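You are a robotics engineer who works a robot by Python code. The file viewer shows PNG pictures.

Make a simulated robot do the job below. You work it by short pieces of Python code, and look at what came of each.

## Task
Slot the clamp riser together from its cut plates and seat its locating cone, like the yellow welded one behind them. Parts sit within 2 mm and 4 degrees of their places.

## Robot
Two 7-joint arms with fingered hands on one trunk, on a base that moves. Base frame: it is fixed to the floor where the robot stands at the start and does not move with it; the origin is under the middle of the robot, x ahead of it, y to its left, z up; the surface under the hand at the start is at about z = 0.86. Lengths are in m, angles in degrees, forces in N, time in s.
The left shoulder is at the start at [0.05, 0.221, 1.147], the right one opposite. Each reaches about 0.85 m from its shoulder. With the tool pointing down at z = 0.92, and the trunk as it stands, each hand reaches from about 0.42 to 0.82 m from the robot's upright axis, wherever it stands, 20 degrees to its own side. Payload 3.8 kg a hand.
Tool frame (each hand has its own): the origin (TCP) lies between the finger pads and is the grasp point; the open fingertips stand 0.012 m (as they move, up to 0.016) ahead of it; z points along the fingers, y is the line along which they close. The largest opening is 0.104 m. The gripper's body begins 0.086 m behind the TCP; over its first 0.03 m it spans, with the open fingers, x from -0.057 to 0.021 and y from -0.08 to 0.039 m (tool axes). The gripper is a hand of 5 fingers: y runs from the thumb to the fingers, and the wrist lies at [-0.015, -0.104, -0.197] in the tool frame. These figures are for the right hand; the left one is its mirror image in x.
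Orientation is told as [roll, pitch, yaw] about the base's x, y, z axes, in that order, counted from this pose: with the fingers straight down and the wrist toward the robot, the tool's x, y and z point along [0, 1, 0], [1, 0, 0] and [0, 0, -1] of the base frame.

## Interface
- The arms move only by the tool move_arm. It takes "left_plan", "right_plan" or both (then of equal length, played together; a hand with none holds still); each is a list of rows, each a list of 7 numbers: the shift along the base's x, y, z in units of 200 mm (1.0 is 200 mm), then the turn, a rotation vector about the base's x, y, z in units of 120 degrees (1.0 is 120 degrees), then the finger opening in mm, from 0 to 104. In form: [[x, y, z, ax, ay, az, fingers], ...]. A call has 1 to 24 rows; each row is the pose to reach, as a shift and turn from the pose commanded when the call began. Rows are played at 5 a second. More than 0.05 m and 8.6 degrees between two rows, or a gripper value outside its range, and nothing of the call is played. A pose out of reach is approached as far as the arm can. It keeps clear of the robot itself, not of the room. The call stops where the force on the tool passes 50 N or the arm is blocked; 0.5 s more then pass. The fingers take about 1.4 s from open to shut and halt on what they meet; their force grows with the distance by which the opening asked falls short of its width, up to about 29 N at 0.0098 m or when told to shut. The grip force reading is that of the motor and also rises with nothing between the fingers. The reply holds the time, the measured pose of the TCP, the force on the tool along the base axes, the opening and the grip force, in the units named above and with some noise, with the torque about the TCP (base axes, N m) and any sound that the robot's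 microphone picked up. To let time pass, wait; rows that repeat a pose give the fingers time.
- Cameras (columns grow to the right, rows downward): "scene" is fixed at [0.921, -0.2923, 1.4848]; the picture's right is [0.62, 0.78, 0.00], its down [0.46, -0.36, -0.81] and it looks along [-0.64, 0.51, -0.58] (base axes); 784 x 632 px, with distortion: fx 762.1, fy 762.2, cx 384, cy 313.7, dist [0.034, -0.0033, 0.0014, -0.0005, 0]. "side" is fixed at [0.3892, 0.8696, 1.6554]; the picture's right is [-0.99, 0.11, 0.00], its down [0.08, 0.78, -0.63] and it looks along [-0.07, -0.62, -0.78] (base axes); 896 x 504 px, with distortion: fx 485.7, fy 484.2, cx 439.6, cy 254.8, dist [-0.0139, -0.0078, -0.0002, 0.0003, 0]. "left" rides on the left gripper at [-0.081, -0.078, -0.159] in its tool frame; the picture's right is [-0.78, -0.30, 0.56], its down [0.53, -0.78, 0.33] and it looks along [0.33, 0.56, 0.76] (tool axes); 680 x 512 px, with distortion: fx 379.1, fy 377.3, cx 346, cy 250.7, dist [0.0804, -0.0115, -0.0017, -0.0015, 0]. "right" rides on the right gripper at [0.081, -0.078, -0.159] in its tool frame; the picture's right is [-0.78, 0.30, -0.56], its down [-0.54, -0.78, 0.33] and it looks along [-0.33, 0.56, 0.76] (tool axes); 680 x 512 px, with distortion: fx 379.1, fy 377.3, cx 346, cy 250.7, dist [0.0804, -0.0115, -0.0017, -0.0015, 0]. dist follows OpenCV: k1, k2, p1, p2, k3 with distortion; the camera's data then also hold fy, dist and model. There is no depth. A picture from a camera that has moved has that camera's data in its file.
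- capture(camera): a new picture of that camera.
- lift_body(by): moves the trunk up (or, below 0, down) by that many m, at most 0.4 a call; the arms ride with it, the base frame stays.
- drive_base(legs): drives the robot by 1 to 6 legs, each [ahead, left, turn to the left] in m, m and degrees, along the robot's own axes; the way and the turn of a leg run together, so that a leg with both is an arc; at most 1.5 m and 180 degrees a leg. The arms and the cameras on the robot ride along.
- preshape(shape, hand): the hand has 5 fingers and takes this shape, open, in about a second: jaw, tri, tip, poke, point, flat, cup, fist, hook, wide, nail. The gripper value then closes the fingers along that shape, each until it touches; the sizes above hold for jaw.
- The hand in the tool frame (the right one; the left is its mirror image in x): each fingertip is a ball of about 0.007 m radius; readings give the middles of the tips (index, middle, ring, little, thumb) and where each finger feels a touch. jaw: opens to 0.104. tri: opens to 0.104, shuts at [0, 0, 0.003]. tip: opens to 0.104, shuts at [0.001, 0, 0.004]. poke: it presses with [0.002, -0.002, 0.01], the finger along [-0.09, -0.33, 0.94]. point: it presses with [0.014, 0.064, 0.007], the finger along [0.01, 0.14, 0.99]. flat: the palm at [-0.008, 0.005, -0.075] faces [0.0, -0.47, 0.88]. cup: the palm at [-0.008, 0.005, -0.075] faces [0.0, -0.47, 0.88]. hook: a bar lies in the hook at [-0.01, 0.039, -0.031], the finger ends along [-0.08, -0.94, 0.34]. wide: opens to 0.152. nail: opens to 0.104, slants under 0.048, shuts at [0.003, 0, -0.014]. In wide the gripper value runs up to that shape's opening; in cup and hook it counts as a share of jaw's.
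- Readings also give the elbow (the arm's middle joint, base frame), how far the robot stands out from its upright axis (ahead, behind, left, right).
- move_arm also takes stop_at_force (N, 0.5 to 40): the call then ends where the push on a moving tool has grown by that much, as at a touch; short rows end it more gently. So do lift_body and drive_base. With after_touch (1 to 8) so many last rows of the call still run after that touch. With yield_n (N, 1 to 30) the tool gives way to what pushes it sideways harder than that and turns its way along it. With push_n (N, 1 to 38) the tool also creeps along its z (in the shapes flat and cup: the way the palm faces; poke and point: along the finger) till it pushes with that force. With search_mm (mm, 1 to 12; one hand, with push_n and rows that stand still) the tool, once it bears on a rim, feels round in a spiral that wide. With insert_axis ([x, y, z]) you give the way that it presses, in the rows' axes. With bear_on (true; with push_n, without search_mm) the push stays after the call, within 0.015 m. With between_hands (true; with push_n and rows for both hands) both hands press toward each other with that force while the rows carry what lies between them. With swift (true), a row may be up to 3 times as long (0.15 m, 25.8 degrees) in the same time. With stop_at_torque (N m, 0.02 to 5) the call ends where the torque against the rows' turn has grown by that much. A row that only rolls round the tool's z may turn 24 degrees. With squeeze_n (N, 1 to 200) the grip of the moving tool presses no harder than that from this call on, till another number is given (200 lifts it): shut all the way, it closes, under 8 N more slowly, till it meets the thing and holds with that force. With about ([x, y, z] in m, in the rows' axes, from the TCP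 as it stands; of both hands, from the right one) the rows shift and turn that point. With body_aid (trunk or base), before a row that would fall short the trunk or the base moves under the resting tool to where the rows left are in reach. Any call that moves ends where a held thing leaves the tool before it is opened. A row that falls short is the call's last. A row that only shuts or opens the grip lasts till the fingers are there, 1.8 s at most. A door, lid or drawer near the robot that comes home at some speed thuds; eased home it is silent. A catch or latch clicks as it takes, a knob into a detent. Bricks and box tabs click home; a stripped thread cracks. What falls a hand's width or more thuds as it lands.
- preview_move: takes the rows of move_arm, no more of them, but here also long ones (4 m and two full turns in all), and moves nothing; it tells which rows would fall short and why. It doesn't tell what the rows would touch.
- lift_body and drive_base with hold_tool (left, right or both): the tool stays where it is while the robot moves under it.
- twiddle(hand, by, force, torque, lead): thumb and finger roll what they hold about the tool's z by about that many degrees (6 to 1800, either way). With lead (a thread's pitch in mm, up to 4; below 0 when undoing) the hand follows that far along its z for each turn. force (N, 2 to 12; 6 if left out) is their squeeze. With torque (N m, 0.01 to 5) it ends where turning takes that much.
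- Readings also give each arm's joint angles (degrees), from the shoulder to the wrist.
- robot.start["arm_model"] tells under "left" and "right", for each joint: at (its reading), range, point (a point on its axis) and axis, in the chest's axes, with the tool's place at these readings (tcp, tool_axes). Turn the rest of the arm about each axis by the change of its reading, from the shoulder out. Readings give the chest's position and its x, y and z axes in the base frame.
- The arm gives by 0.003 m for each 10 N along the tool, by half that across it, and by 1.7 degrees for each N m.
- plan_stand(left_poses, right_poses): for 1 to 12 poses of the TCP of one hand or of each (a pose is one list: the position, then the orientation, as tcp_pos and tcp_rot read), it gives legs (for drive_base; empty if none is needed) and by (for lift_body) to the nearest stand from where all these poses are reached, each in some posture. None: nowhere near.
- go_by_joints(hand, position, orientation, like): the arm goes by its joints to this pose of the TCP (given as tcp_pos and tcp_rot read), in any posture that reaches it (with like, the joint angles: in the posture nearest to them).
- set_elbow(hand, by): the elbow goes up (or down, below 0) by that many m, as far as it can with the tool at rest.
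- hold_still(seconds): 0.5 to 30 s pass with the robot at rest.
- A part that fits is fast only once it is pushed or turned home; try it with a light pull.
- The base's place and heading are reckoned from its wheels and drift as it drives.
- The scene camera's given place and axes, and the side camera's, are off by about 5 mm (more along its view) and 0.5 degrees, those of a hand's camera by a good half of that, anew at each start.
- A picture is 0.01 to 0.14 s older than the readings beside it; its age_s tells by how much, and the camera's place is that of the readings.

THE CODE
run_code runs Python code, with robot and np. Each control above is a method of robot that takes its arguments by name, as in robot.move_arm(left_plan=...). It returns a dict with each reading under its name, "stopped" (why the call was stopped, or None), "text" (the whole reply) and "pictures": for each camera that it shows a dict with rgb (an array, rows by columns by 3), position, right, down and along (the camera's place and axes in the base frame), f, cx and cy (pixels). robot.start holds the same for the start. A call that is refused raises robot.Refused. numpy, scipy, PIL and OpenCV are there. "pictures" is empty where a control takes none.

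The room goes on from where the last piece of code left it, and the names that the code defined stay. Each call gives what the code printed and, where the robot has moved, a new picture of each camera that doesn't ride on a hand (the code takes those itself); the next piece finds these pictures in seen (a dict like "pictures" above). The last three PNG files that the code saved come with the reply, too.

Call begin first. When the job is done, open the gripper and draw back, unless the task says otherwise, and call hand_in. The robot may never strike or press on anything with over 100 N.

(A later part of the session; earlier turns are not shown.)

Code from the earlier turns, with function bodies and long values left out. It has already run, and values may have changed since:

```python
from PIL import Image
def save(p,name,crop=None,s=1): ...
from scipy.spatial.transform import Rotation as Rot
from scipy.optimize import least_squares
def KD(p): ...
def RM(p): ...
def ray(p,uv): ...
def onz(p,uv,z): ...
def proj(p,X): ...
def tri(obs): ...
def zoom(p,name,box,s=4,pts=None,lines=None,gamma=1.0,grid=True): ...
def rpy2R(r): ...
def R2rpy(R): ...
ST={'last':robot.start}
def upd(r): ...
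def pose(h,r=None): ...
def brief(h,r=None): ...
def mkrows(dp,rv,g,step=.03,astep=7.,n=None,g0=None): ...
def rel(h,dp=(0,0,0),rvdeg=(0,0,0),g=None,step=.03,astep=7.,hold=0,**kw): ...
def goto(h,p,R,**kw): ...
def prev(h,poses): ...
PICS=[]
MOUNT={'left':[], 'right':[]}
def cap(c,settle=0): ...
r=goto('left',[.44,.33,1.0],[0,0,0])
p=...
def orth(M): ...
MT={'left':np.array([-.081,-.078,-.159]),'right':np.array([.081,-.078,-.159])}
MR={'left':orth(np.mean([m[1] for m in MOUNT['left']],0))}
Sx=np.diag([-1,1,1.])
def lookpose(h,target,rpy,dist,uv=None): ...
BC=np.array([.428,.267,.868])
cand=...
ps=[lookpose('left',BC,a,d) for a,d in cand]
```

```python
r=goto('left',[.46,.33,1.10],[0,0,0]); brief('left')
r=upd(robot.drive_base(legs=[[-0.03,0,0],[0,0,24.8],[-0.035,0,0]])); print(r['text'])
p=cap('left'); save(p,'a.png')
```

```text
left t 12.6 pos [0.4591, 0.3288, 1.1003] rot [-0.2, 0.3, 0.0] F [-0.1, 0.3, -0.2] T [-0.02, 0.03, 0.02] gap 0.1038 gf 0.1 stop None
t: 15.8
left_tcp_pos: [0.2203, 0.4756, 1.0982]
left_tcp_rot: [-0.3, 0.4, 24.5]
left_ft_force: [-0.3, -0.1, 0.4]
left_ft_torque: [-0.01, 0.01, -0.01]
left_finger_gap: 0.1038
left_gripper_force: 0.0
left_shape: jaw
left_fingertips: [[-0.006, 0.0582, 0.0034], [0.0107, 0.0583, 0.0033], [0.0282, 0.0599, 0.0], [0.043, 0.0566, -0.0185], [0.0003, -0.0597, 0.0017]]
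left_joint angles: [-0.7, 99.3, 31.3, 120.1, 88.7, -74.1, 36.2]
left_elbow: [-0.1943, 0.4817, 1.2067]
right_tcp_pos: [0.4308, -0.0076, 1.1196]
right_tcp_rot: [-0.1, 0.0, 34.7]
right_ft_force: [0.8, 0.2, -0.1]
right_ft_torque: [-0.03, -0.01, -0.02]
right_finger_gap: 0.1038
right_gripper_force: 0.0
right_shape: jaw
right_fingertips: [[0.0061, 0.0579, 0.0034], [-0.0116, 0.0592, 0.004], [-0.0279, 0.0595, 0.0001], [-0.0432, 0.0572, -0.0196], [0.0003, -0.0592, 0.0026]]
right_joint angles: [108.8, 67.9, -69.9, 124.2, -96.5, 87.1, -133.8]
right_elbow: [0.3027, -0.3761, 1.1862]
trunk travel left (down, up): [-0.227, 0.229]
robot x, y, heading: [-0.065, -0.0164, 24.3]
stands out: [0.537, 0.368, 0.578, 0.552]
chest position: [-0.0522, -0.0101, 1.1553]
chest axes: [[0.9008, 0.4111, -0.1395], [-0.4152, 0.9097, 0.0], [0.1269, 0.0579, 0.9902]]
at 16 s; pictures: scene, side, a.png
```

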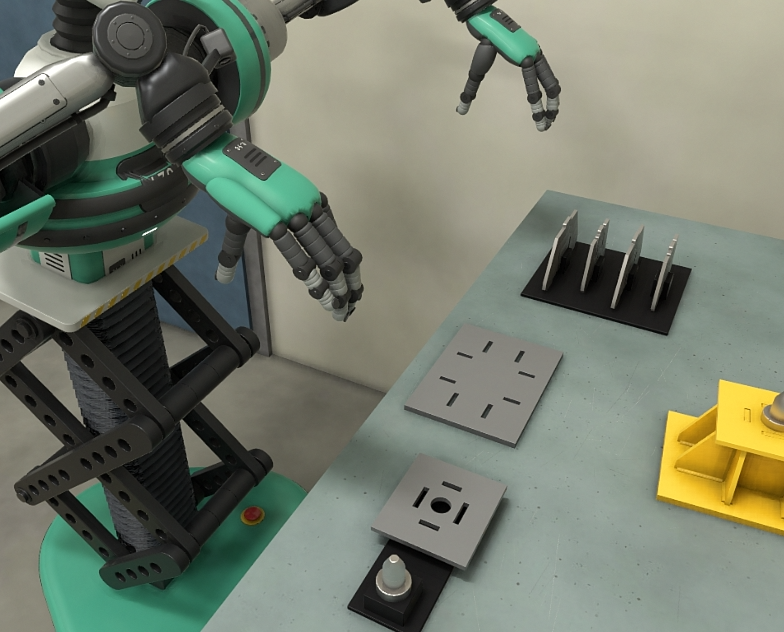

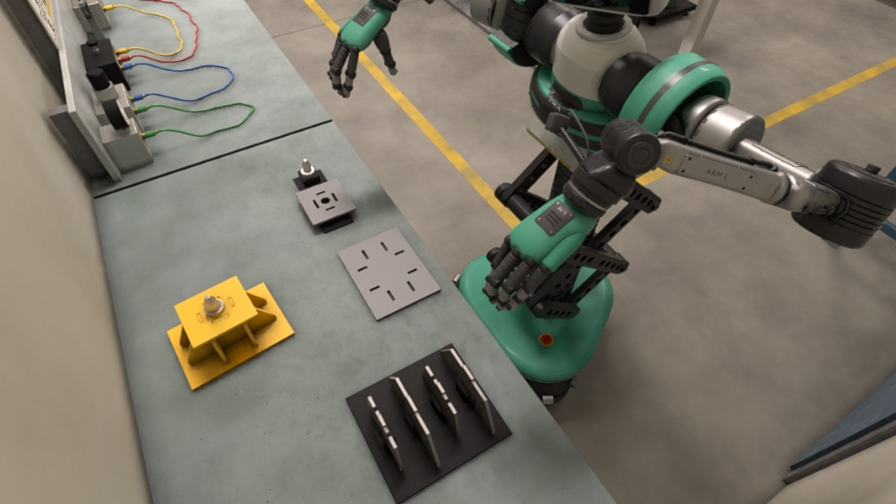

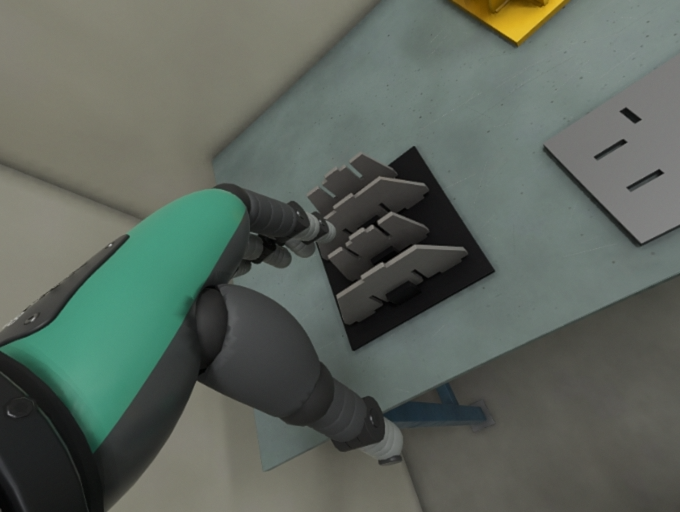

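```python
def cpose(h):
    p=robot.capture(camera=h)['pictures'][h]; R=RM(p).T@MR[h].T
    return p['position']-R@MT[h],R
a=cpose('left'); rel('left',[.03,0,0]); b=cpose('left'); print(b[0]-a[0])
def pose(h,r=None):
    return cpose(h)
def rpose(h,r=None):
    r=r or ST['last']; return np.array(r[h+'_tcp_pos']),rpy2R(r[h+'_tcp_rot'])
def cap(c):
    if c in('left','right'):
        rr=upd(robot.hold_still(seconds=0.5))
    r=robot.capture(camera=c); p=r['pictures'][c]
    if c in('left','right'):
        t,Rt=rpose(c); p['tips']=np.array(rr[c+'_fingertips']); p['rd']=rr
        MOUNT[c].append((Rt.T@(p['position']-t),Rt.T@RM(p).T))
        R=RM(p).T@MR[c].T; p['tcp']=(p['position']-R@MT[c],R)
    p['cam']=c; p['id']=len(PICS); PICS.append(p); return p
r=goto('right',[.48,-.17,1.12],[0,0,25]); brief('right')
cand=[([0,0,24],.33),([0,0,-20],.32),([0,0,-65],.32),([0,0,-65],.40),([-15,15,-70],.32),([-20,15,-20],.33),([-20,20,20],.31),([-25,10,45],.33),([0,-8,15],.38)]
ps=[lookpose('left',BC,a,d) for a,d in cand]
for p_,R_ in ps: print(p_)
prev('left',ps)
```

```text
[ 0.0276  0.0004 -0.0011]
right t 18.9 pos [0.4793, -0.1675, 1.1207] rot [0.2, 0.1, 25.1] F [-0.3, -0.1, 0.0] T [0.03, -0.02, 0.01] gap 0.1038 gf 0.1 stop None
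[0.328  0.2798 0.9938]
[0.3699 0.3448 0.9852]
[0.4419 0.3631 0.9852]
[0.4188 0.3962 1.0542]
[0.4868 0.3445 0.9851]
[0.4057 0.3732 0.9872]
[0.3575 0.3349 0.9726]
[0.3082 0.2894 0.9735]
[0.2867 0.2788 1.0199]
left hand would fall short: row 3, 4, 5, 6 (row 3: joint 1, 2 at its end (1 is at the shoulder); short by 0.011 m and 7.0 degrees; another posture of the arm reaches the last pose; with body_aid the robot looks for a place from which the rows are in reach)
left fingertips at the last pose, as now bent (base frame): [[0.347, 0.286, 1.025], [0.344, 0.303, 1.024], [0.34, 0.319, 1.028], [0.331, 0.332, 1.047], [0.234, 0.262, 1.01]]
at 19 s; pictures: scene, side
```

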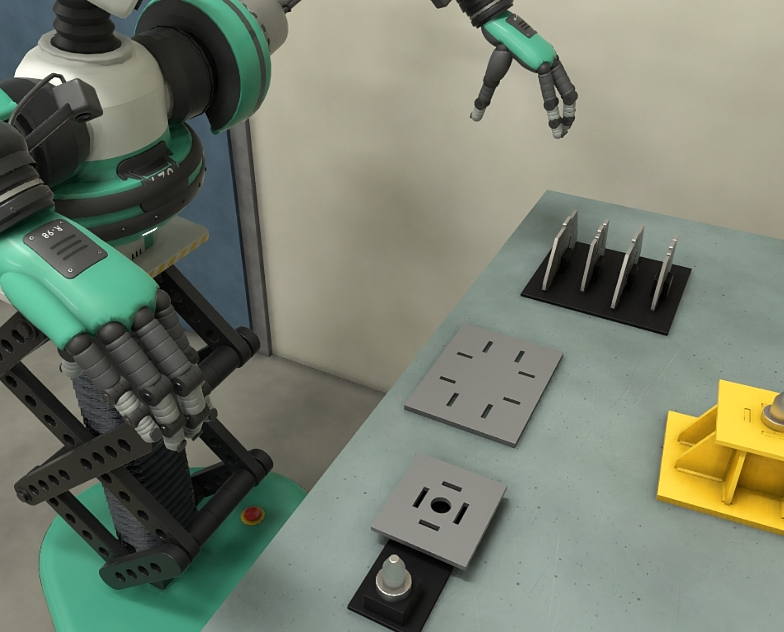

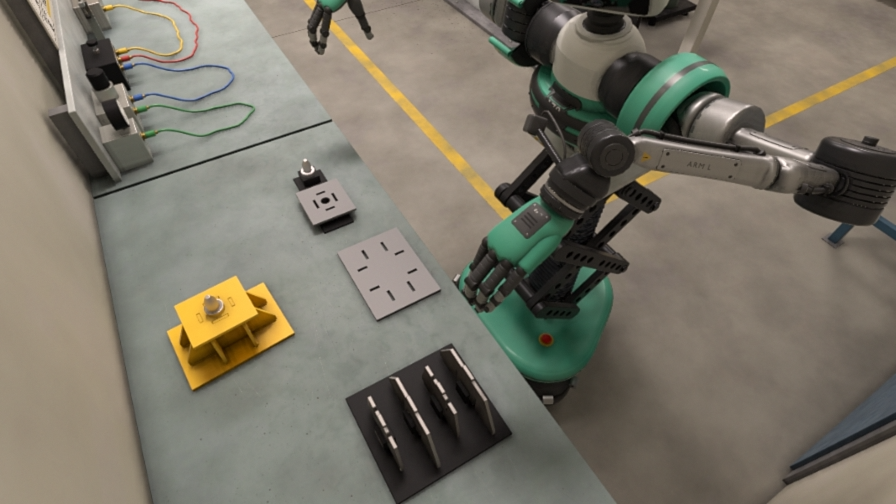

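```python
CAL=[]
r=goto('left',[.35,.33,1.08],[0,0,24]); brief('left')
for i in (8,0,7,6,1):
    r=goto('left',*ps[i]); p=cap('left'); CAL.append(p); print(i,ps[i][0],p['tcp'][0],R2rpy(p['tcp'][1]),r['left_joint angles'])
def sheet(pp,name,cols=3,s=.7):
    ims=[Image.fromarray(q['rgb']) if isinstance(q,dict) else q for q in pp]; w,h=int(ims[0].width*s),int(ims[0].height*s)
    W=Image.new('RGB',(w*cols,h*int(np.ceil(len(ims)/cols))))
    for i,im in enumerate(ims): W.paste(im.resize((w,h),Image.LANCZOS),(w*(i%cols),h*(i//cols)))
    W.save(name)
sheet(CAL,'a.png')
prev('left',[([.44,.28,1.0],[0,0,-65]),([.44,.25,.92],[0,0,-65]),([.42,.29,.92],[0,0,-65])])
prev('left',[ps[2]])
```

```text
left t 21.0 pos [0.3509, 0.3285, 1.0812] rot [-0.1, 0.0, 24.0] F [-0.6, -0.8, -0.7] T [-0.03, 0.0, -0.01] gap 0.1038 gf 0.0 stop None
8 [0.2867 0.2788 1.0199] [0.2876 0.2771 1.0216] [-0.2009 -8.0256 15.0972] [-23.7, 129.2, 42.4, 138.8, 66.1, -53.0, 84.4]
0 [0.328  0.2798 0.9938] [0.3277 0.2816 0.991 ] [ 0.4067 -0.1229 23.8111] [-35.5, 140.4, 48.6, 124.5, 75.0, -56.9, 86.0]
7 [0.3082 0.2894 0.9735] [0.3099 0.2888 0.9739] [-25.0932  10.0995  44.8746] [-41.2, 122.0, 49.2, 130.5, 70.6, -52.8, 109.3]
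6 [0.3575 0.3349 0.9726] [0.3564 0.3356 0.9714] [-20.1411  19.9999  20.2088] [-51.9, 130.9, 56.2, 99.4, 109.6, -52.9, 47.2]
1 [0.3699 0.3448 0.9852] [0.3706 0.3463 0.9878] [ -0.1323  -0.103  -19.9486] [-51.5, 127.7, 57.4, 103.4, 106.7, -41.8, -0.4]
left hand would fall short: row 1, 2, 3 (row 1: joint 1, 2 at its end (1 is at the shoulder); short by 0.014 m and 6.0 degrees; another posture of the arm reaches the last pose; with body_aid the robot looks for a place from which the rows are in reach)
left fingertips at the last pose, as now bent (base frame): [[0.439, 0.233, 0.915], [0.455, 0.239, 0.914], [0.471, 0.245, 0.918], [0.484, 0.254, 0.937], [0.396, 0.341, 0.916]]
left hand would fall short: row 1 (row 1: joint 1, 2 at its end (1 is at the shoulder); short by 0.01 m and 6.0 degrees; another posture of the arm reaches the last pose; with body_aid the robot looks for a place from which the rows are in reach)
left fingertips at the last pose, as now bent (base frame): [[0.461, 0.306, 0.98], [0.477, 0.312, 0.979], [0.493, 0.318, 0.983], [0.505, 0.327, 1.002], [0.417, 0.414, 0.981]]
at 31 s; pictures: scene, side, a.png
```

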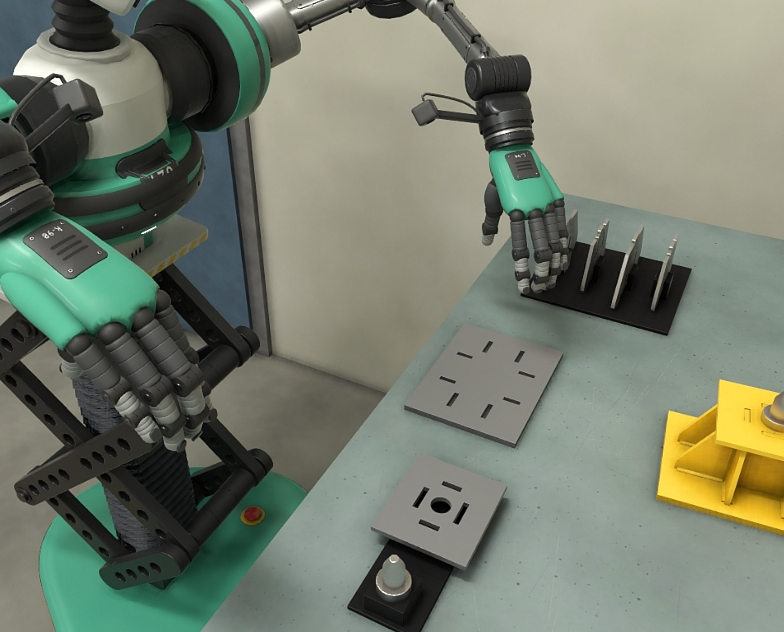

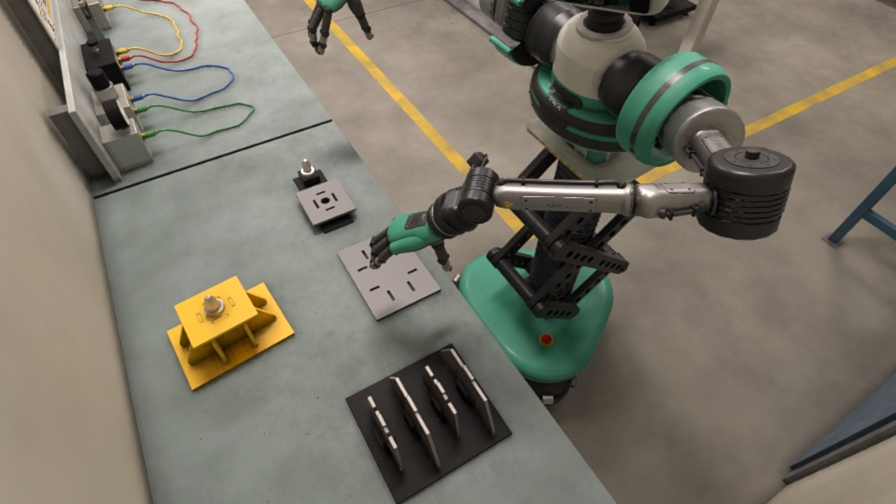

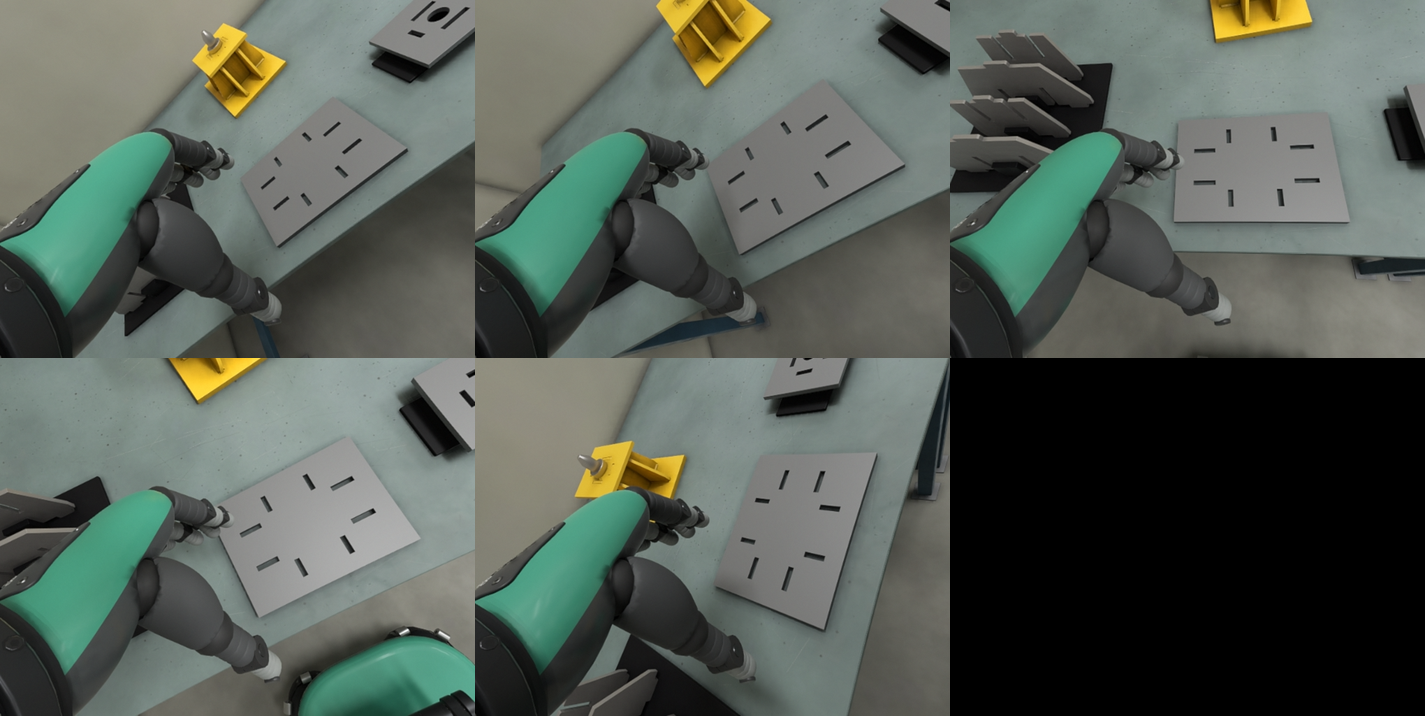

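```python
AM=robot.start['arm_model']
def chest(r=None):
    r=r or ST['last']; return np.array(r['chest position']),np.array(r['chest axes']).T
def fk(h,q,ch=None,full=False):
    m=AM[h]; R=np.eye(3); t=np.zeros(3); pts=[]
    for i in range(7):
        a=np.array(m['axis'][i]); a/=np.linalg.norm(a); c=np.array(m['point'][i])
        pts.append(R@c+t)
        Ri=Rot.from_rotvec(a*np.radians(q[i]-m['at'][i])).as_matrix()
        t=R@(c-Ri@c)+t; R=R@Ri
    cp,cR=ch or chest()
    P=cp+cR@(R@np.array(m['tcp'])+t); RR=cR@R@np.array(m['tool_axes']).T
    if full: return P,orth(RR),[cp+cR@x for x in pts]
    return P,orth(RR)
q=ST['last']['left_joint angles']; P,RR=fk('left',q); print(P,R2rpy(RR),pose('left')[0])
def iks(h,p,R,n=40,ch=None,seed=0):
    if np.shape(R)==(3,): R=rpy2R(R)
    rg=np.array(AM[h]['range']); rs=np.random.RandomState(seed); out=[]
    def f(q):
        P,RR=fk(h,q,ch); return np.r_[(P-p)*100,Rot.from_matrix(RR@R.T).as_rotvec()*20]
    for k in range(n):
        s=least_squares(f,rs.uniform(rg[:,0]*.8,rg[:,1]*.8).clip(rg[:,0]+1,rg[:,1]-1),bounds=(rg[:,0],rg[:,1]),max_nfev=60)
        if s.cost<1e-3: out.append((np.min(np.minimum(s.x-rg[:,0],rg[:,1]-s.x)),s.x,fk(h,s.x,ch,True)[2][3]))
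    out.sort(key=lambda o:-o[0]); return out
for tgt in [([.43,.27,.93],[0,0,-65]),([.43,.27,.93],[0,0,25]),([.38,.56,.93],[0,0,25])]:
    print(tgt)
    for o in iks('left',*tgt,n=20)[:7]: print('  ',round(o[0]),np.round(o[1]),o[2])
```

```text
[0.3715 0.345  0.9872] [ -0.2289  -0.1002 -19.859 ] [0.3706 0.3463 0.9878]
([0.43, 0.27, 0.93], [0, 0, -65])
   47 [ 92.  32. -86.  73. -65.  67. 125.] [0.0763 0.4339 1.1291]
   39 [ 80.  29. -66.  73.  99. -76. -52.] [0.0775 0.4231 1.0821]
   38 [ 79.  29. -65.  73. -82.  77. 128.] [0.0777 0.4219 1.0793]
   37 [ 78.  28. -62.  73.  97. -78. -52.] [0.0782 0.4196 1.0737]
   35 [ 76.  27. -58.  73.  94. -80. -52.] [0.0792 0.4152 1.0647]
   29 [ 70.  23. -47.  73.  84. -86. -52.] [0.0835 0.3978 1.0384]
   11 [  58.    6.  -18.   73.   56. -104.  -58.] [0.1044 0.3257 0.9883]
([0.43, 0.27, 0.93], [0, 0, 25])
   36 [  95.   34.  -91.  101. -128.   75. -107.] [0.0687 0.4406 1.1394]
   35 [ 86.  33. -81. 101.  47. -80.  69.] [0.067  0.4375 1.1048]
   25 [ 68.  28. -59. 101.  33. -90.  57.] [0.0648 0.4099 1.0296]
   23 [ 64.  25. -54. 101.  30. -92.  54.] [0.0647 0.3991 1.0131]
   19 [  69.   28.  -61.  101. -145.   90. -122.] [0.065  0.4134 1.0358]
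   16 [ 47.   8. -32. 101.   8. -99.  33.] [0.0671 0.3129 0.9418]
   15 [  43.   -1.  -25.  101.   -2. -100.   25.] [0.0695 0.2704 0.9272]
([0.38, 0.56, 0.93], [0, 0, 25])
   46 [ 65.  52. -46.  83.  55. -69.  22.] [-0.0397  0.4782  1.0628]
   36 [ 53.  40. -22.  83.  41. -79.  12.] [-0.016   0.4455  1.0077]
   33 [ 51.  34. -14.  83.  35. -82.   8.] [-0.0034  0.429   0.991 ]
   30 [ 49.  26.  -5.  83.  26. -85.   2.] [0.0163 0.404  0.9735]
   20 [ 54.  -3.  26.  83.  -7. -90. -25.] [0.1026 0.2999 0.9704]
   16 [  71.   55.  -56.   83. -121.   65. -156.] [-0.044   0.4849  1.0824]
   15 [  69.   54.  -52.   83. -123.   66. -157.] [-0.0426  0.4826  1.0751]
at 31 s; pictures: none, as the robot has not moved
```

```python
r=goto('left',[.38,.36,1.06],[0,0,0]); print(r['left_joint angles'],r['left_elbow'])
r=upd(robot.set_elbow(hand='left',by=-0.25)); print(r['left_joint angles'],r['left_elbow'],r['stopped']); brief('left')
prev('left',[([.44,.28,1.0],[0,0,-65]),([.44,.25,.92],[0,0,-65]),([.42,.29,.92],[0,0,-65])])
```

```text
[-39.5, 131.8, 54.3, 103.1, 100.4, -48.9, 26.5] [-0.0413, 0.4599, 1.2854]
[-63.3, 125.9, 85.1, 103.1, 86.6, -63.9, 27.6] [-0.0308, 0.4838, 1.2108] None
left t 33.6 pos [0.3811, 0.3577, 1.0594] rot [0.0, -0.2, -0.1] F [0.0, -0.6, 1.9] T [0.03, 0.02, 0.02] gap 0.1038 gf 0.1 stop None
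left hand would fall short: row 1, 2, 3 (row 1: joint 1, 2 at its end (1 is at the shoulder); short by 0.014 m and 8.0 degrees; another posture of the arm reaches the last pose; with body_aid the robot looks for a place from which the rows are in reach)
left fingertips at the last pose, as now bent (base frame): [[0.44, 0.233, 0.914], [0.456, 0.239, 0.913], [0.471, 0.246, 0.917], [0.484, 0.255, 0.936], [0.396, 0.342, 0.916]]
at 34 s; pictures: scene, side
```

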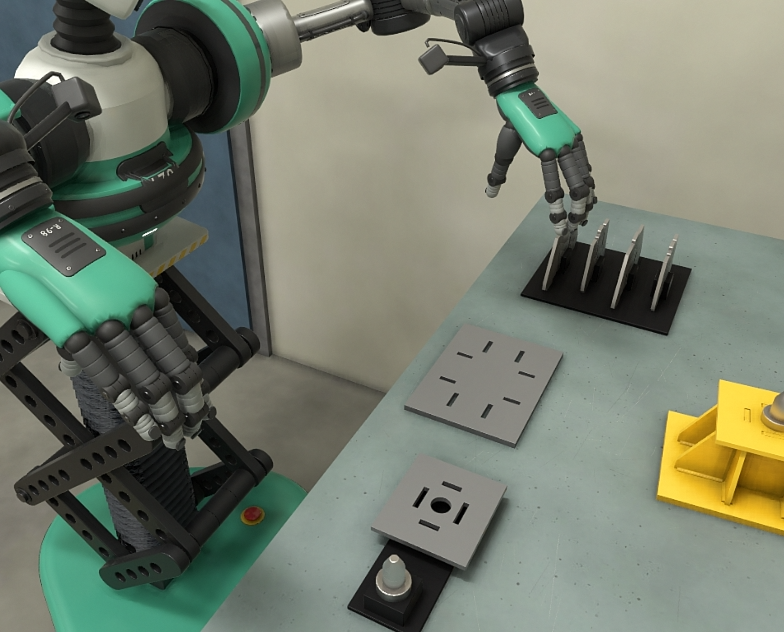

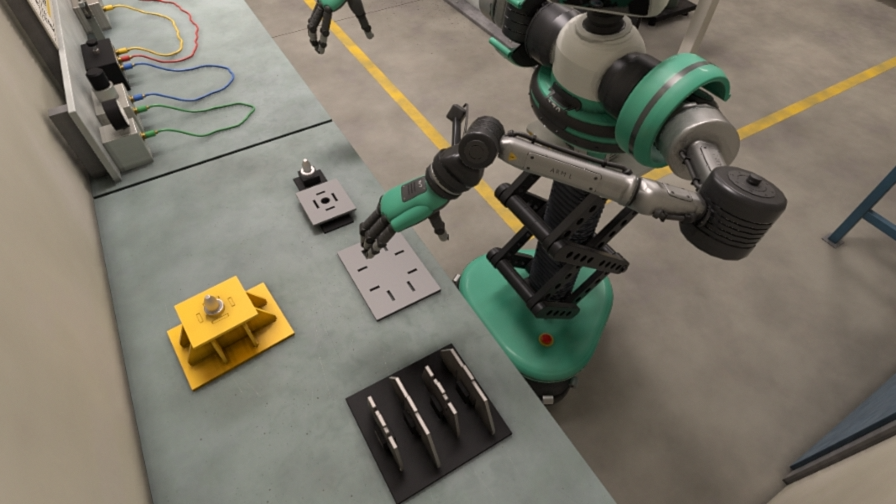

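```python
r=goto('left',[.30,.42,1.14],[0,0,15]); print(r['left_joint angles'],r['left_elbow'])
for o in iks('left',[.30,.42,1.14],[0,0,15],n=25)[:8]: print('  ',round(o[0]),np.round(o[1]),o[2])
try:
    r=upd(robot.go_by_joints(hand='left',position=[.30,.42,1.14],orientation=[0,0,15],like=[90,60,-60,105,80,-85,30])); print(r['left_joint angles'],r['left_elbow'],r['stopped']); brief('left')
except robot.Refused as e: print(e)
prev('left',[([.44,.28,1.0],[0,0,-65]),([.44,.25,.92],[0,0,-65]),([.42,.29,.92],[0,0,-65])])
```

```text
[-39.5, 114.7, 72.0, 109.2, 92.5, -73.7, 35.1] [-0.1095, 0.4843, 1.2454]
   30 [-36. 115.  68. 109.  94. -72.  34.] [-0.1129  0.4827  1.2491]
   23 [ 94.  62. -52. 109.  77. -92.  33.] [-0.065   0.4967  1.1565]
   22 [-11. 125.  36. 109. 107. -58.  32.] [-0.1305  0.4489  1.3138]
   18 [ 86.  58. -42. 109.  73. -97.  32.] [-0.0499  0.4938  1.1352]
   16 [ 83.  57. -39. 109.  72. -99.  31.] [-0.0443  0.4921  1.1279]
   16 [  -4.  131.   27.  109.  -66.   52. -151.] [-0.1333  0.4272  1.3417]
   9 [  76.   49.  -28.  109.   65. -106.   28.] [-0.0188  0.4813  1.0982]
   4 [  72.   44.  -21.  109.   59. -111.   25.] [0.0004 0.47   1.0794]
[-67.6, 115.9, 111.3, 107.5, 84.6, -89.0, 33.6] [-0.072, 0.5011, 1.1702] None
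left t 40.0 pos [0.3006, 0.4204, 1.1411] rot [0.0, -0.1, 14.9] F [0.4, -0.5, 0.9] T [0.02, -0.01, -0.03] gap 0.1038 gf 0.0 stop None
left hand would fall short: row 1, 2 (row 1: joint 1, 2 at its end (1 is at the shoulder); short by 0.012 m and 4.0 degrees; another posture of the arm reaches the last pose; with body_aid the robot looks for a place from which the rows are in reach)
left fingertips at the last pose, as now bent (base frame): [[0.44, 0.234, 0.915], [0.456, 0.24, 0.914], [0.472, 0.246, 0.918], [0.484, 0.255, 0.937], [0.396, 0.342, 0.916]]
at 40 s; pictures: scene, side
```

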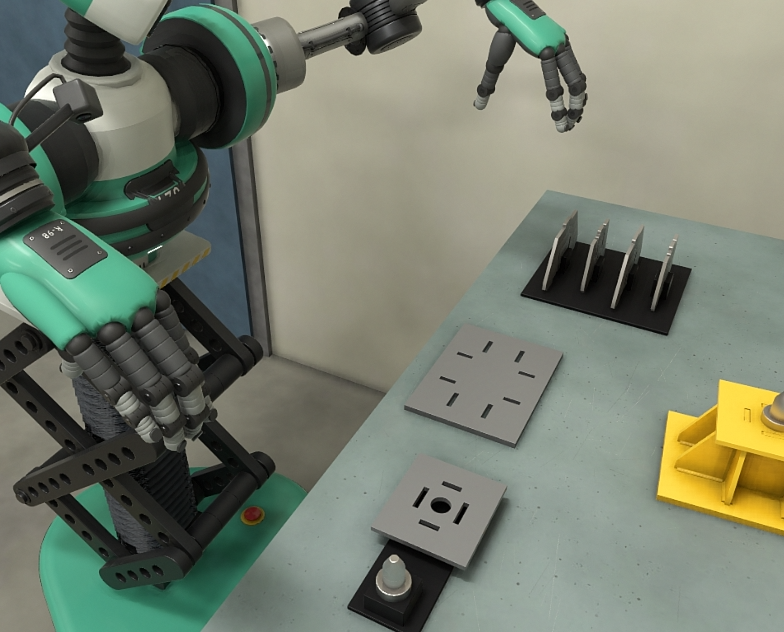

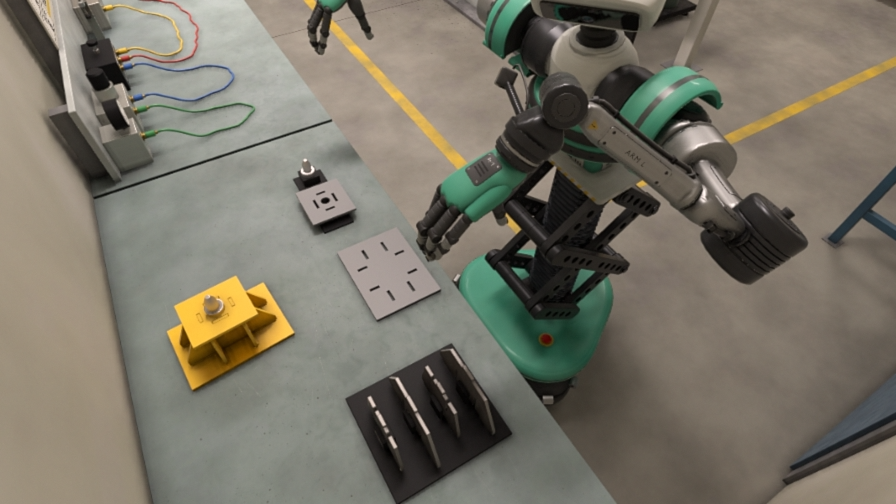

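```python
print(ST['last']['chest position'],ST['last']['chest axes'],ST['last']['trunk travel left (down, up)'])
tg=([.42,.42,1.14],[0,0,-30])
oo=iks('left',*tg,n=25)
for o in oo[:8]: print('  ',round(o[0]),np.round(o[1]),o[2])
like=[o[1] for o in oo if o[1][0]>50 and o[1][5]<0][0]
try:
    r=upd(robot.go_by_joints(hand='left',position=tg[0],orientation=tg[1],like=[float(x) for x in like])); print(r['text'])
except robot.Refused as e: print(e)
prev('left',[([.44,.28,1.0],[0,0,-65]),([.44,.25,.92],[0,0,-65]),([.42,.29,.92],[0,0,-65])])
```

```text
[-0.0464, -0.0075, 1.133] [[0.8974, 0.4095, -0.1645], [-0.4152, 0.9097, 0.0001], [0.1497, 0.0682, 0.9864]] [-0.206, 0.25]
   30 [111.  39. -70.  63. 103. -85. -26.] [0.0467 0.4558 1.1848]
   29 [109.  39. -67.  63. 101. -86. -26.] [0.0491 0.4554 1.1803]
   27 [107.  38. -63.  63.  98. -88. -26.] [0.0534 0.4542 1.1729]
   21 [100.  34. -48.  63.  87. -94. -25.] [0.0704 0.4461 1.1481]
   19 [ 98.  32. -43.  63.  83. -96. -26.] [0.0759 0.4424 1.1413]
   18 [107.  38. -64.  63. -81.  88. 154.] [0.0527 0.4544 1.1742]
   11 [  92.   25.  -27.   63.   69. -104.  -28.] [0.0997 0.4224 1.1178]
   8 [  90.   21.  -20.   63. -118.  107.  151.] [0.1097 0.4119 1.1106]
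t: 46.0
left_tcp_pos: [0.4208, 0.4207, 1.1396]
left_tcp_rot: [-0.2, 0.0, -29.9]
left_ft_force: [-0.5, -0.5, -0.2]
left_ft_torque: [-0.01, 0.0, 0.0]
left_finger_gap: 0.1038
left_gripper_force: 0.1
left_shape: jaw
left_fingertips: [[-0.006, 0.0582, 0.0034], [0.0107, 0.0583, 0.0033], [0.0282, 0.0599, 0.0], [0.043, 0.0566, -0.0185], [0.0003, -0.0597, 0.0017]]
left_joint angles: [-37.2, 145.4, 50.9, 62.9, 148.1, -67.1, -39.5]
left_elbow: [0.0175, 0.4253, 1.2844]
right_tcp_pos: [0.481, -0.1701, 1.1198]
right_tcp_rot: [0.2, 0.1, 25.1]
right_ft_force: [-1.0, 0.5, -1.0]
right_ft_torque: [0.0, 0.03, -0.01]
right_finger_gap: 0.1038
right_gripper_force: 0.0
right_shape: jaw
right_fingertips: [[0.0061, 0.0579, 0.0034], [-0.0116, 0.0592, 0.004], [-0.0279, 0.0595, 0.0001], [-0.0432, 0.0572, -0.0196], [0.0003, -0.0592, 0.0026]]
right_joint angles: [47.6, 96.1, -4.8, 118.9, -86.0, 83.6, -151.9]
right_elbow: [0.2078, -0.452, 1.1669]
trunk travel left (down, up): [-0.206, 0.25]
robot x, y, heading: [-0.0648, -0.0163, 24.3]
stands out: [0.698, 0.369, 0.443, 0.58]
chest position: [-0.0443, -0.007, 1.1309]
chest axes: [[0.8968, 0.4093, -0.1681], [-0.4152, 0.9097, 0.0002], [0.153, 0.0697, 0.9858]]
left hand would fall short: row 1, 2 (row 1: joint 1, 2 at its end (1 is at the shoulder); short by 0.027 m and 5.0 degrees; another posture of the arm reaches the last pose; with body_aid the robot looks for a place from which the rows are in reach)
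left fingertips at the last pose, as now bent (base frame): [[0.44, 0.234, 0.916], [0.455, 0.24, 0.915], [0.471, 0.246, 0.919], [0.484, 0.255, 0.938], [0.396, 0.342, 0.917]]
at 46 s; pictures: scene, side
```

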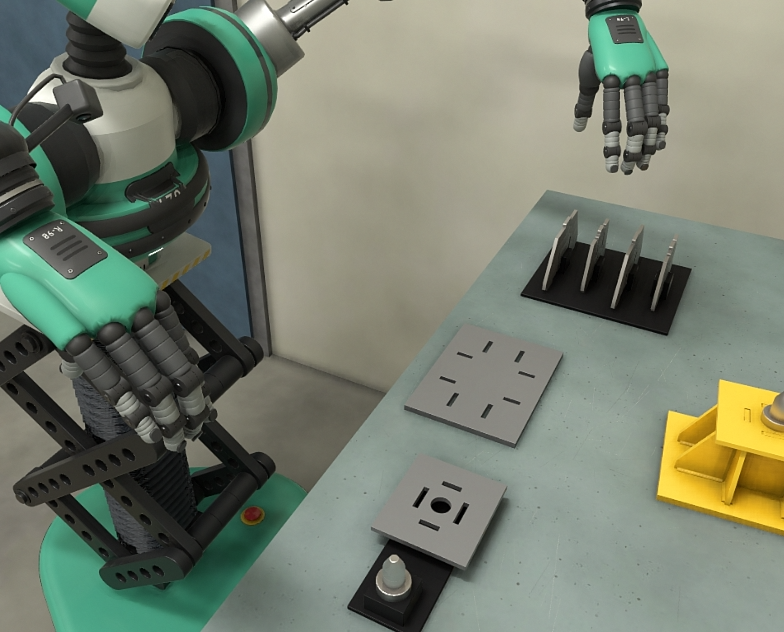

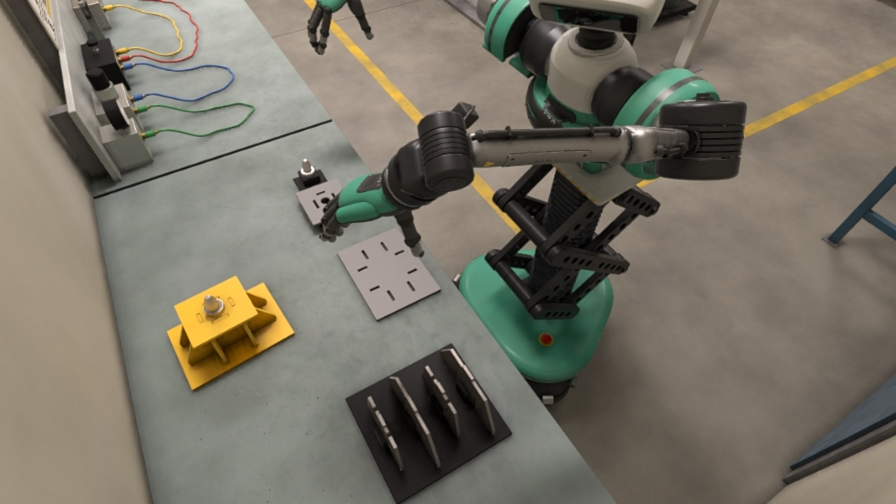

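```python
def jj(h='left'): print(ST['last'][h+'_joint angles'],ST['last'][h+'_elbow'],ST['last']['chest position'],ST['last']['stopped'])
r=goto('left',[.24,.47,1.12],[0,0,20]); jj()
r=goto('left',[.08,.55,1.10],[0,0,24]); jj()
r=upd(robot.set_elbow(hand='left',by=-0.3)); jj()
```

```text
[8.0, 112.6, 25.1, 114.1, 102.9, -67.4, 29.6] [-0.1832, 0.4632, 1.2432] [-0.0438, -0.0064, 1.129] None
[8.4, 65.9, 52.8, 119.2, 79.4, -109.0, 9.7] [-0.1999, 0.4692, 1.0242] [-0.0447, -0.0062, 1.1303] None
[18.3, 62.6, 46.8, 119.0, 75.8, -113.9, 8.6] [-0.177, 0.4692, 1.0088] [-0.0443, -0.0066, 1.1281] None
at 51 s; pictures: scene, side
```

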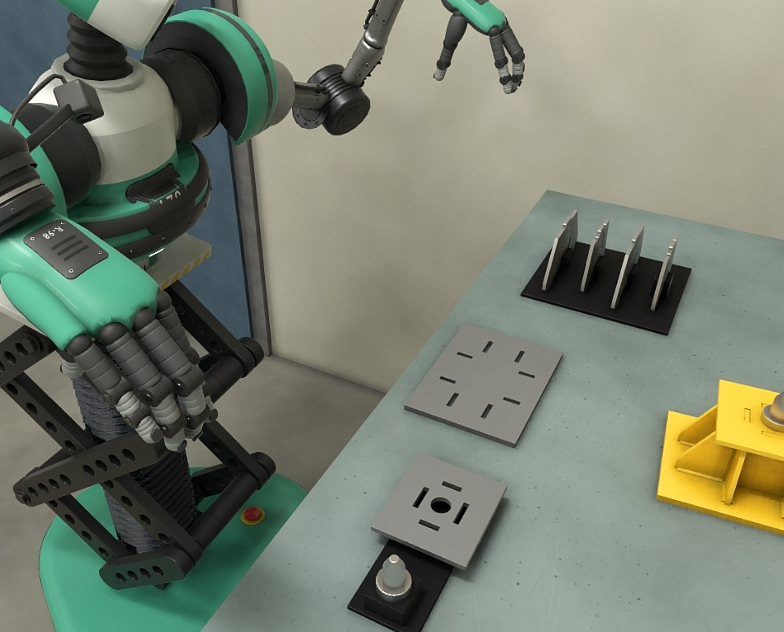

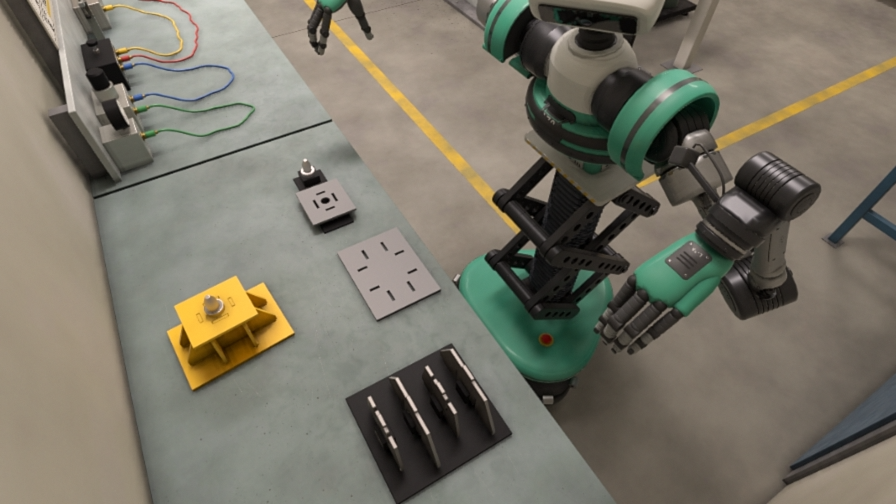

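```python
r=upd(robot.lift_body(by=0.08)); jj(); brief('left'); brief('right')
r=goto('left',[.18,.60,1.08],[0,0,24]); jj()
r=upd(robot.set_elbow(hand='left',by=-0.1)); jj()
r=goto('left',[.30,.56,1.07],[0,0,24]); jj()
prev('left',[([.44,.28,1.0],[0,0,-65]),([.44,.25,.92],[0,0,-65]),([.42,.29,.92],[0,0,-65])])
```

```text
[21.2, 60.2, 37.5, 116.6, 70.0, -113.9, 7.6] [-0.1764, 0.4643, 1.0949] [-0.0675, -0.018, 1.212] None
left t 52.5 pos [0.0838, 0.5509, 1.1762] rot [-0.3, 0.0, 24.4] F [-0.2, 0.7, -1.1] T [-0.01, -0.02, 0.0] gap 0.1039 gf 0.1 stop None
right t 52.5 pos [0.4813, -0.171, 1.1991] rot [0.4, -0.1, 25.1] F [0.5, 0.3, -0.1] T [-0.02, 0.02, 0.0] gap 0.1038 gf 0.0 stop None
[19.6, 66.2, 13.2, 104.6, 66.5, -86.0, 7.4] [-0.1832, 0.471, 1.1047] [-0.0678, -0.0181, 1.2121] None
[40.9, 25.1, 27.9, 104.6, 25.3, -114.2, -19.8] [-0.0227, 0.3967, 1.0164] [-0.0673, -0.0185, 1.2118] None
[48.5, 18.7, 12.4, 93.9, 17.4, -104.8, -11.4] [0.0287, 0.3761, 1.0313] [-0.0678, -0.0182, 1.2118] None
every row is in reach
left fingertips at the last pose, as now bent (base frame): [[0.44, 0.235, 0.914], [0.456, 0.241, 0.913], [0.472, 0.247, 0.917], [0.484, 0.257, 0.936], [0.396, 0.343, 0.915]]
at 57 s; pictures: scene, side
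```

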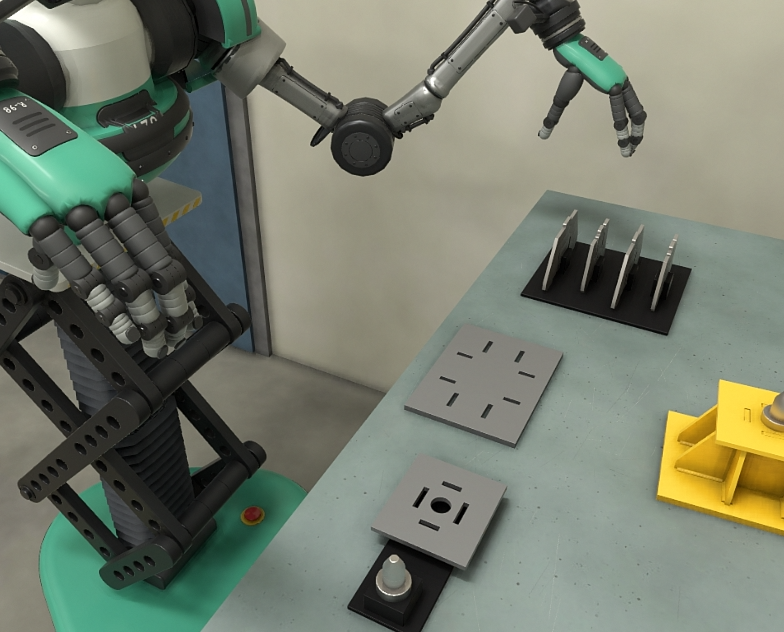

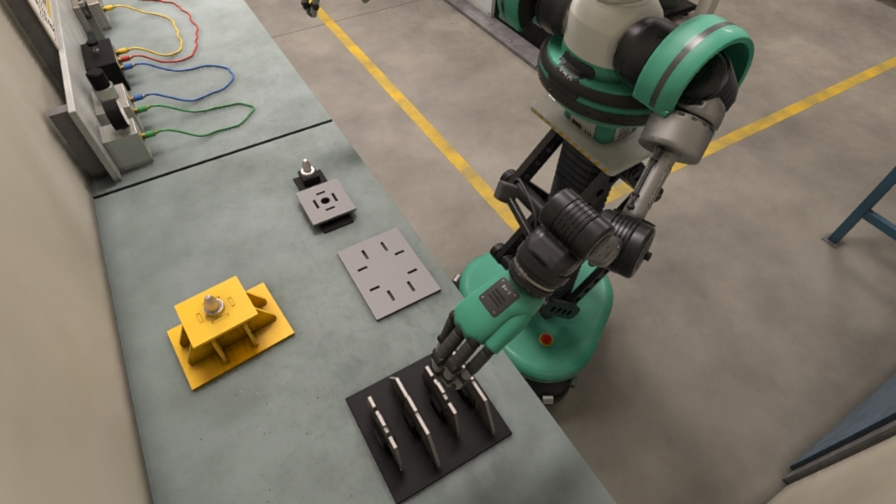

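```python
RC=np.array([.385,.56,.90])
RK=[]
for a,d,uv in [([0,0,24],.33,(450,250)),([-15,-5,45],.32,(450,250)),([0,0,-20],.33,(470,250))]:
    P_,R_=lookpose('left',RC,a,d,uv); print(P_)
    r=goto('left',P_,R_); jj(); p=cap('left'); RK.append(p)
r=goto('left',[.42,.45,1.06],[0,0,-40]); jj()
CAL2=[]
for i in (3,2,4,5):
    r=goto('left',*ps[i]); p=cap('left'); CAL2.append(p); print(i,ps[i][0],p['tcp'][0],R2rpy(p['tcp'][1])); jj()
sheet(RK+CAL2,'a.png')
```

```text
[0.3005 0.5697 1.0318]
[44.2, 17.4, 14.3, 93.4, 16.8, -100.0, -12.8] [0.0165, 0.3659, 1.0143] [-0.068, -0.0172, 1.2107] None
[0.2771 0.5578 1.0009]
[30.0, 12.7, 22.0, 106.8, 16.2, -92.6, 7.4] [-0.0219, 0.3302, 0.965] [-0.0689, -0.0178, 1.212] None
[0.3422 0.6359 1.0368]
[80.8, 28.4, 1.5, 27.4, 40.2, -91.7, -65.9] [0.0512, 0.4319, 1.1748] [-0.0687, -0.0179, 1.212] None
[69.6, 12.6, -2.5, 55.5, 44.2, -103.3, -56.5] [0.0984, 0.3718, 1.119] [-0.0689, -0.0177, 1.212] None
3 [0.4188 0.3962 1.0542] [0.4185 0.3971 1.0532] [ -0.4336  -0.2401 -64.9574]
[75.1, 11.8, -12.8, 45.3, 57.3, -108.8, -73.4] [0.1086, 0.3636, 1.1381] [-0.0673, -0.0189, 1.2111] None
2 [0.4419 0.3631 0.9852] [0.4427 0.3613 0.9832] [  0.086   -0.0354 -64.9529]
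[71.0, 12.2, -25.6, 43.9, 66.1, -97.1, -73.5] [0.1062, 0.3602, 1.1178] [-0.0669, -0.0182, 1.2119] None
4 [0.4868 0.3445 0.9851] [0.4528 0.3571 0.9838] [ -4.1914   5.0897 -66.2127]
[87.1, 1.5, -25.4, 11.3, 57.6, -94.5, -83.7] [0.1456, 0.3191, 1.1943] [-0.0679, -0.0166, 1.2125] None
5 [0.4057 0.3732 0.9872] [0.4041 0.374  0.9876] [-20.0494  15.0934 -20.2341]
[66.0, 17.6, -25.4, 56.4, 59.6, -99.1, -17.9] [0.0826, 0.3783, 1.0956] [-0.0674, -0.0174, 1.21] None
at 72 s; pictures: scene, side, a.png
```

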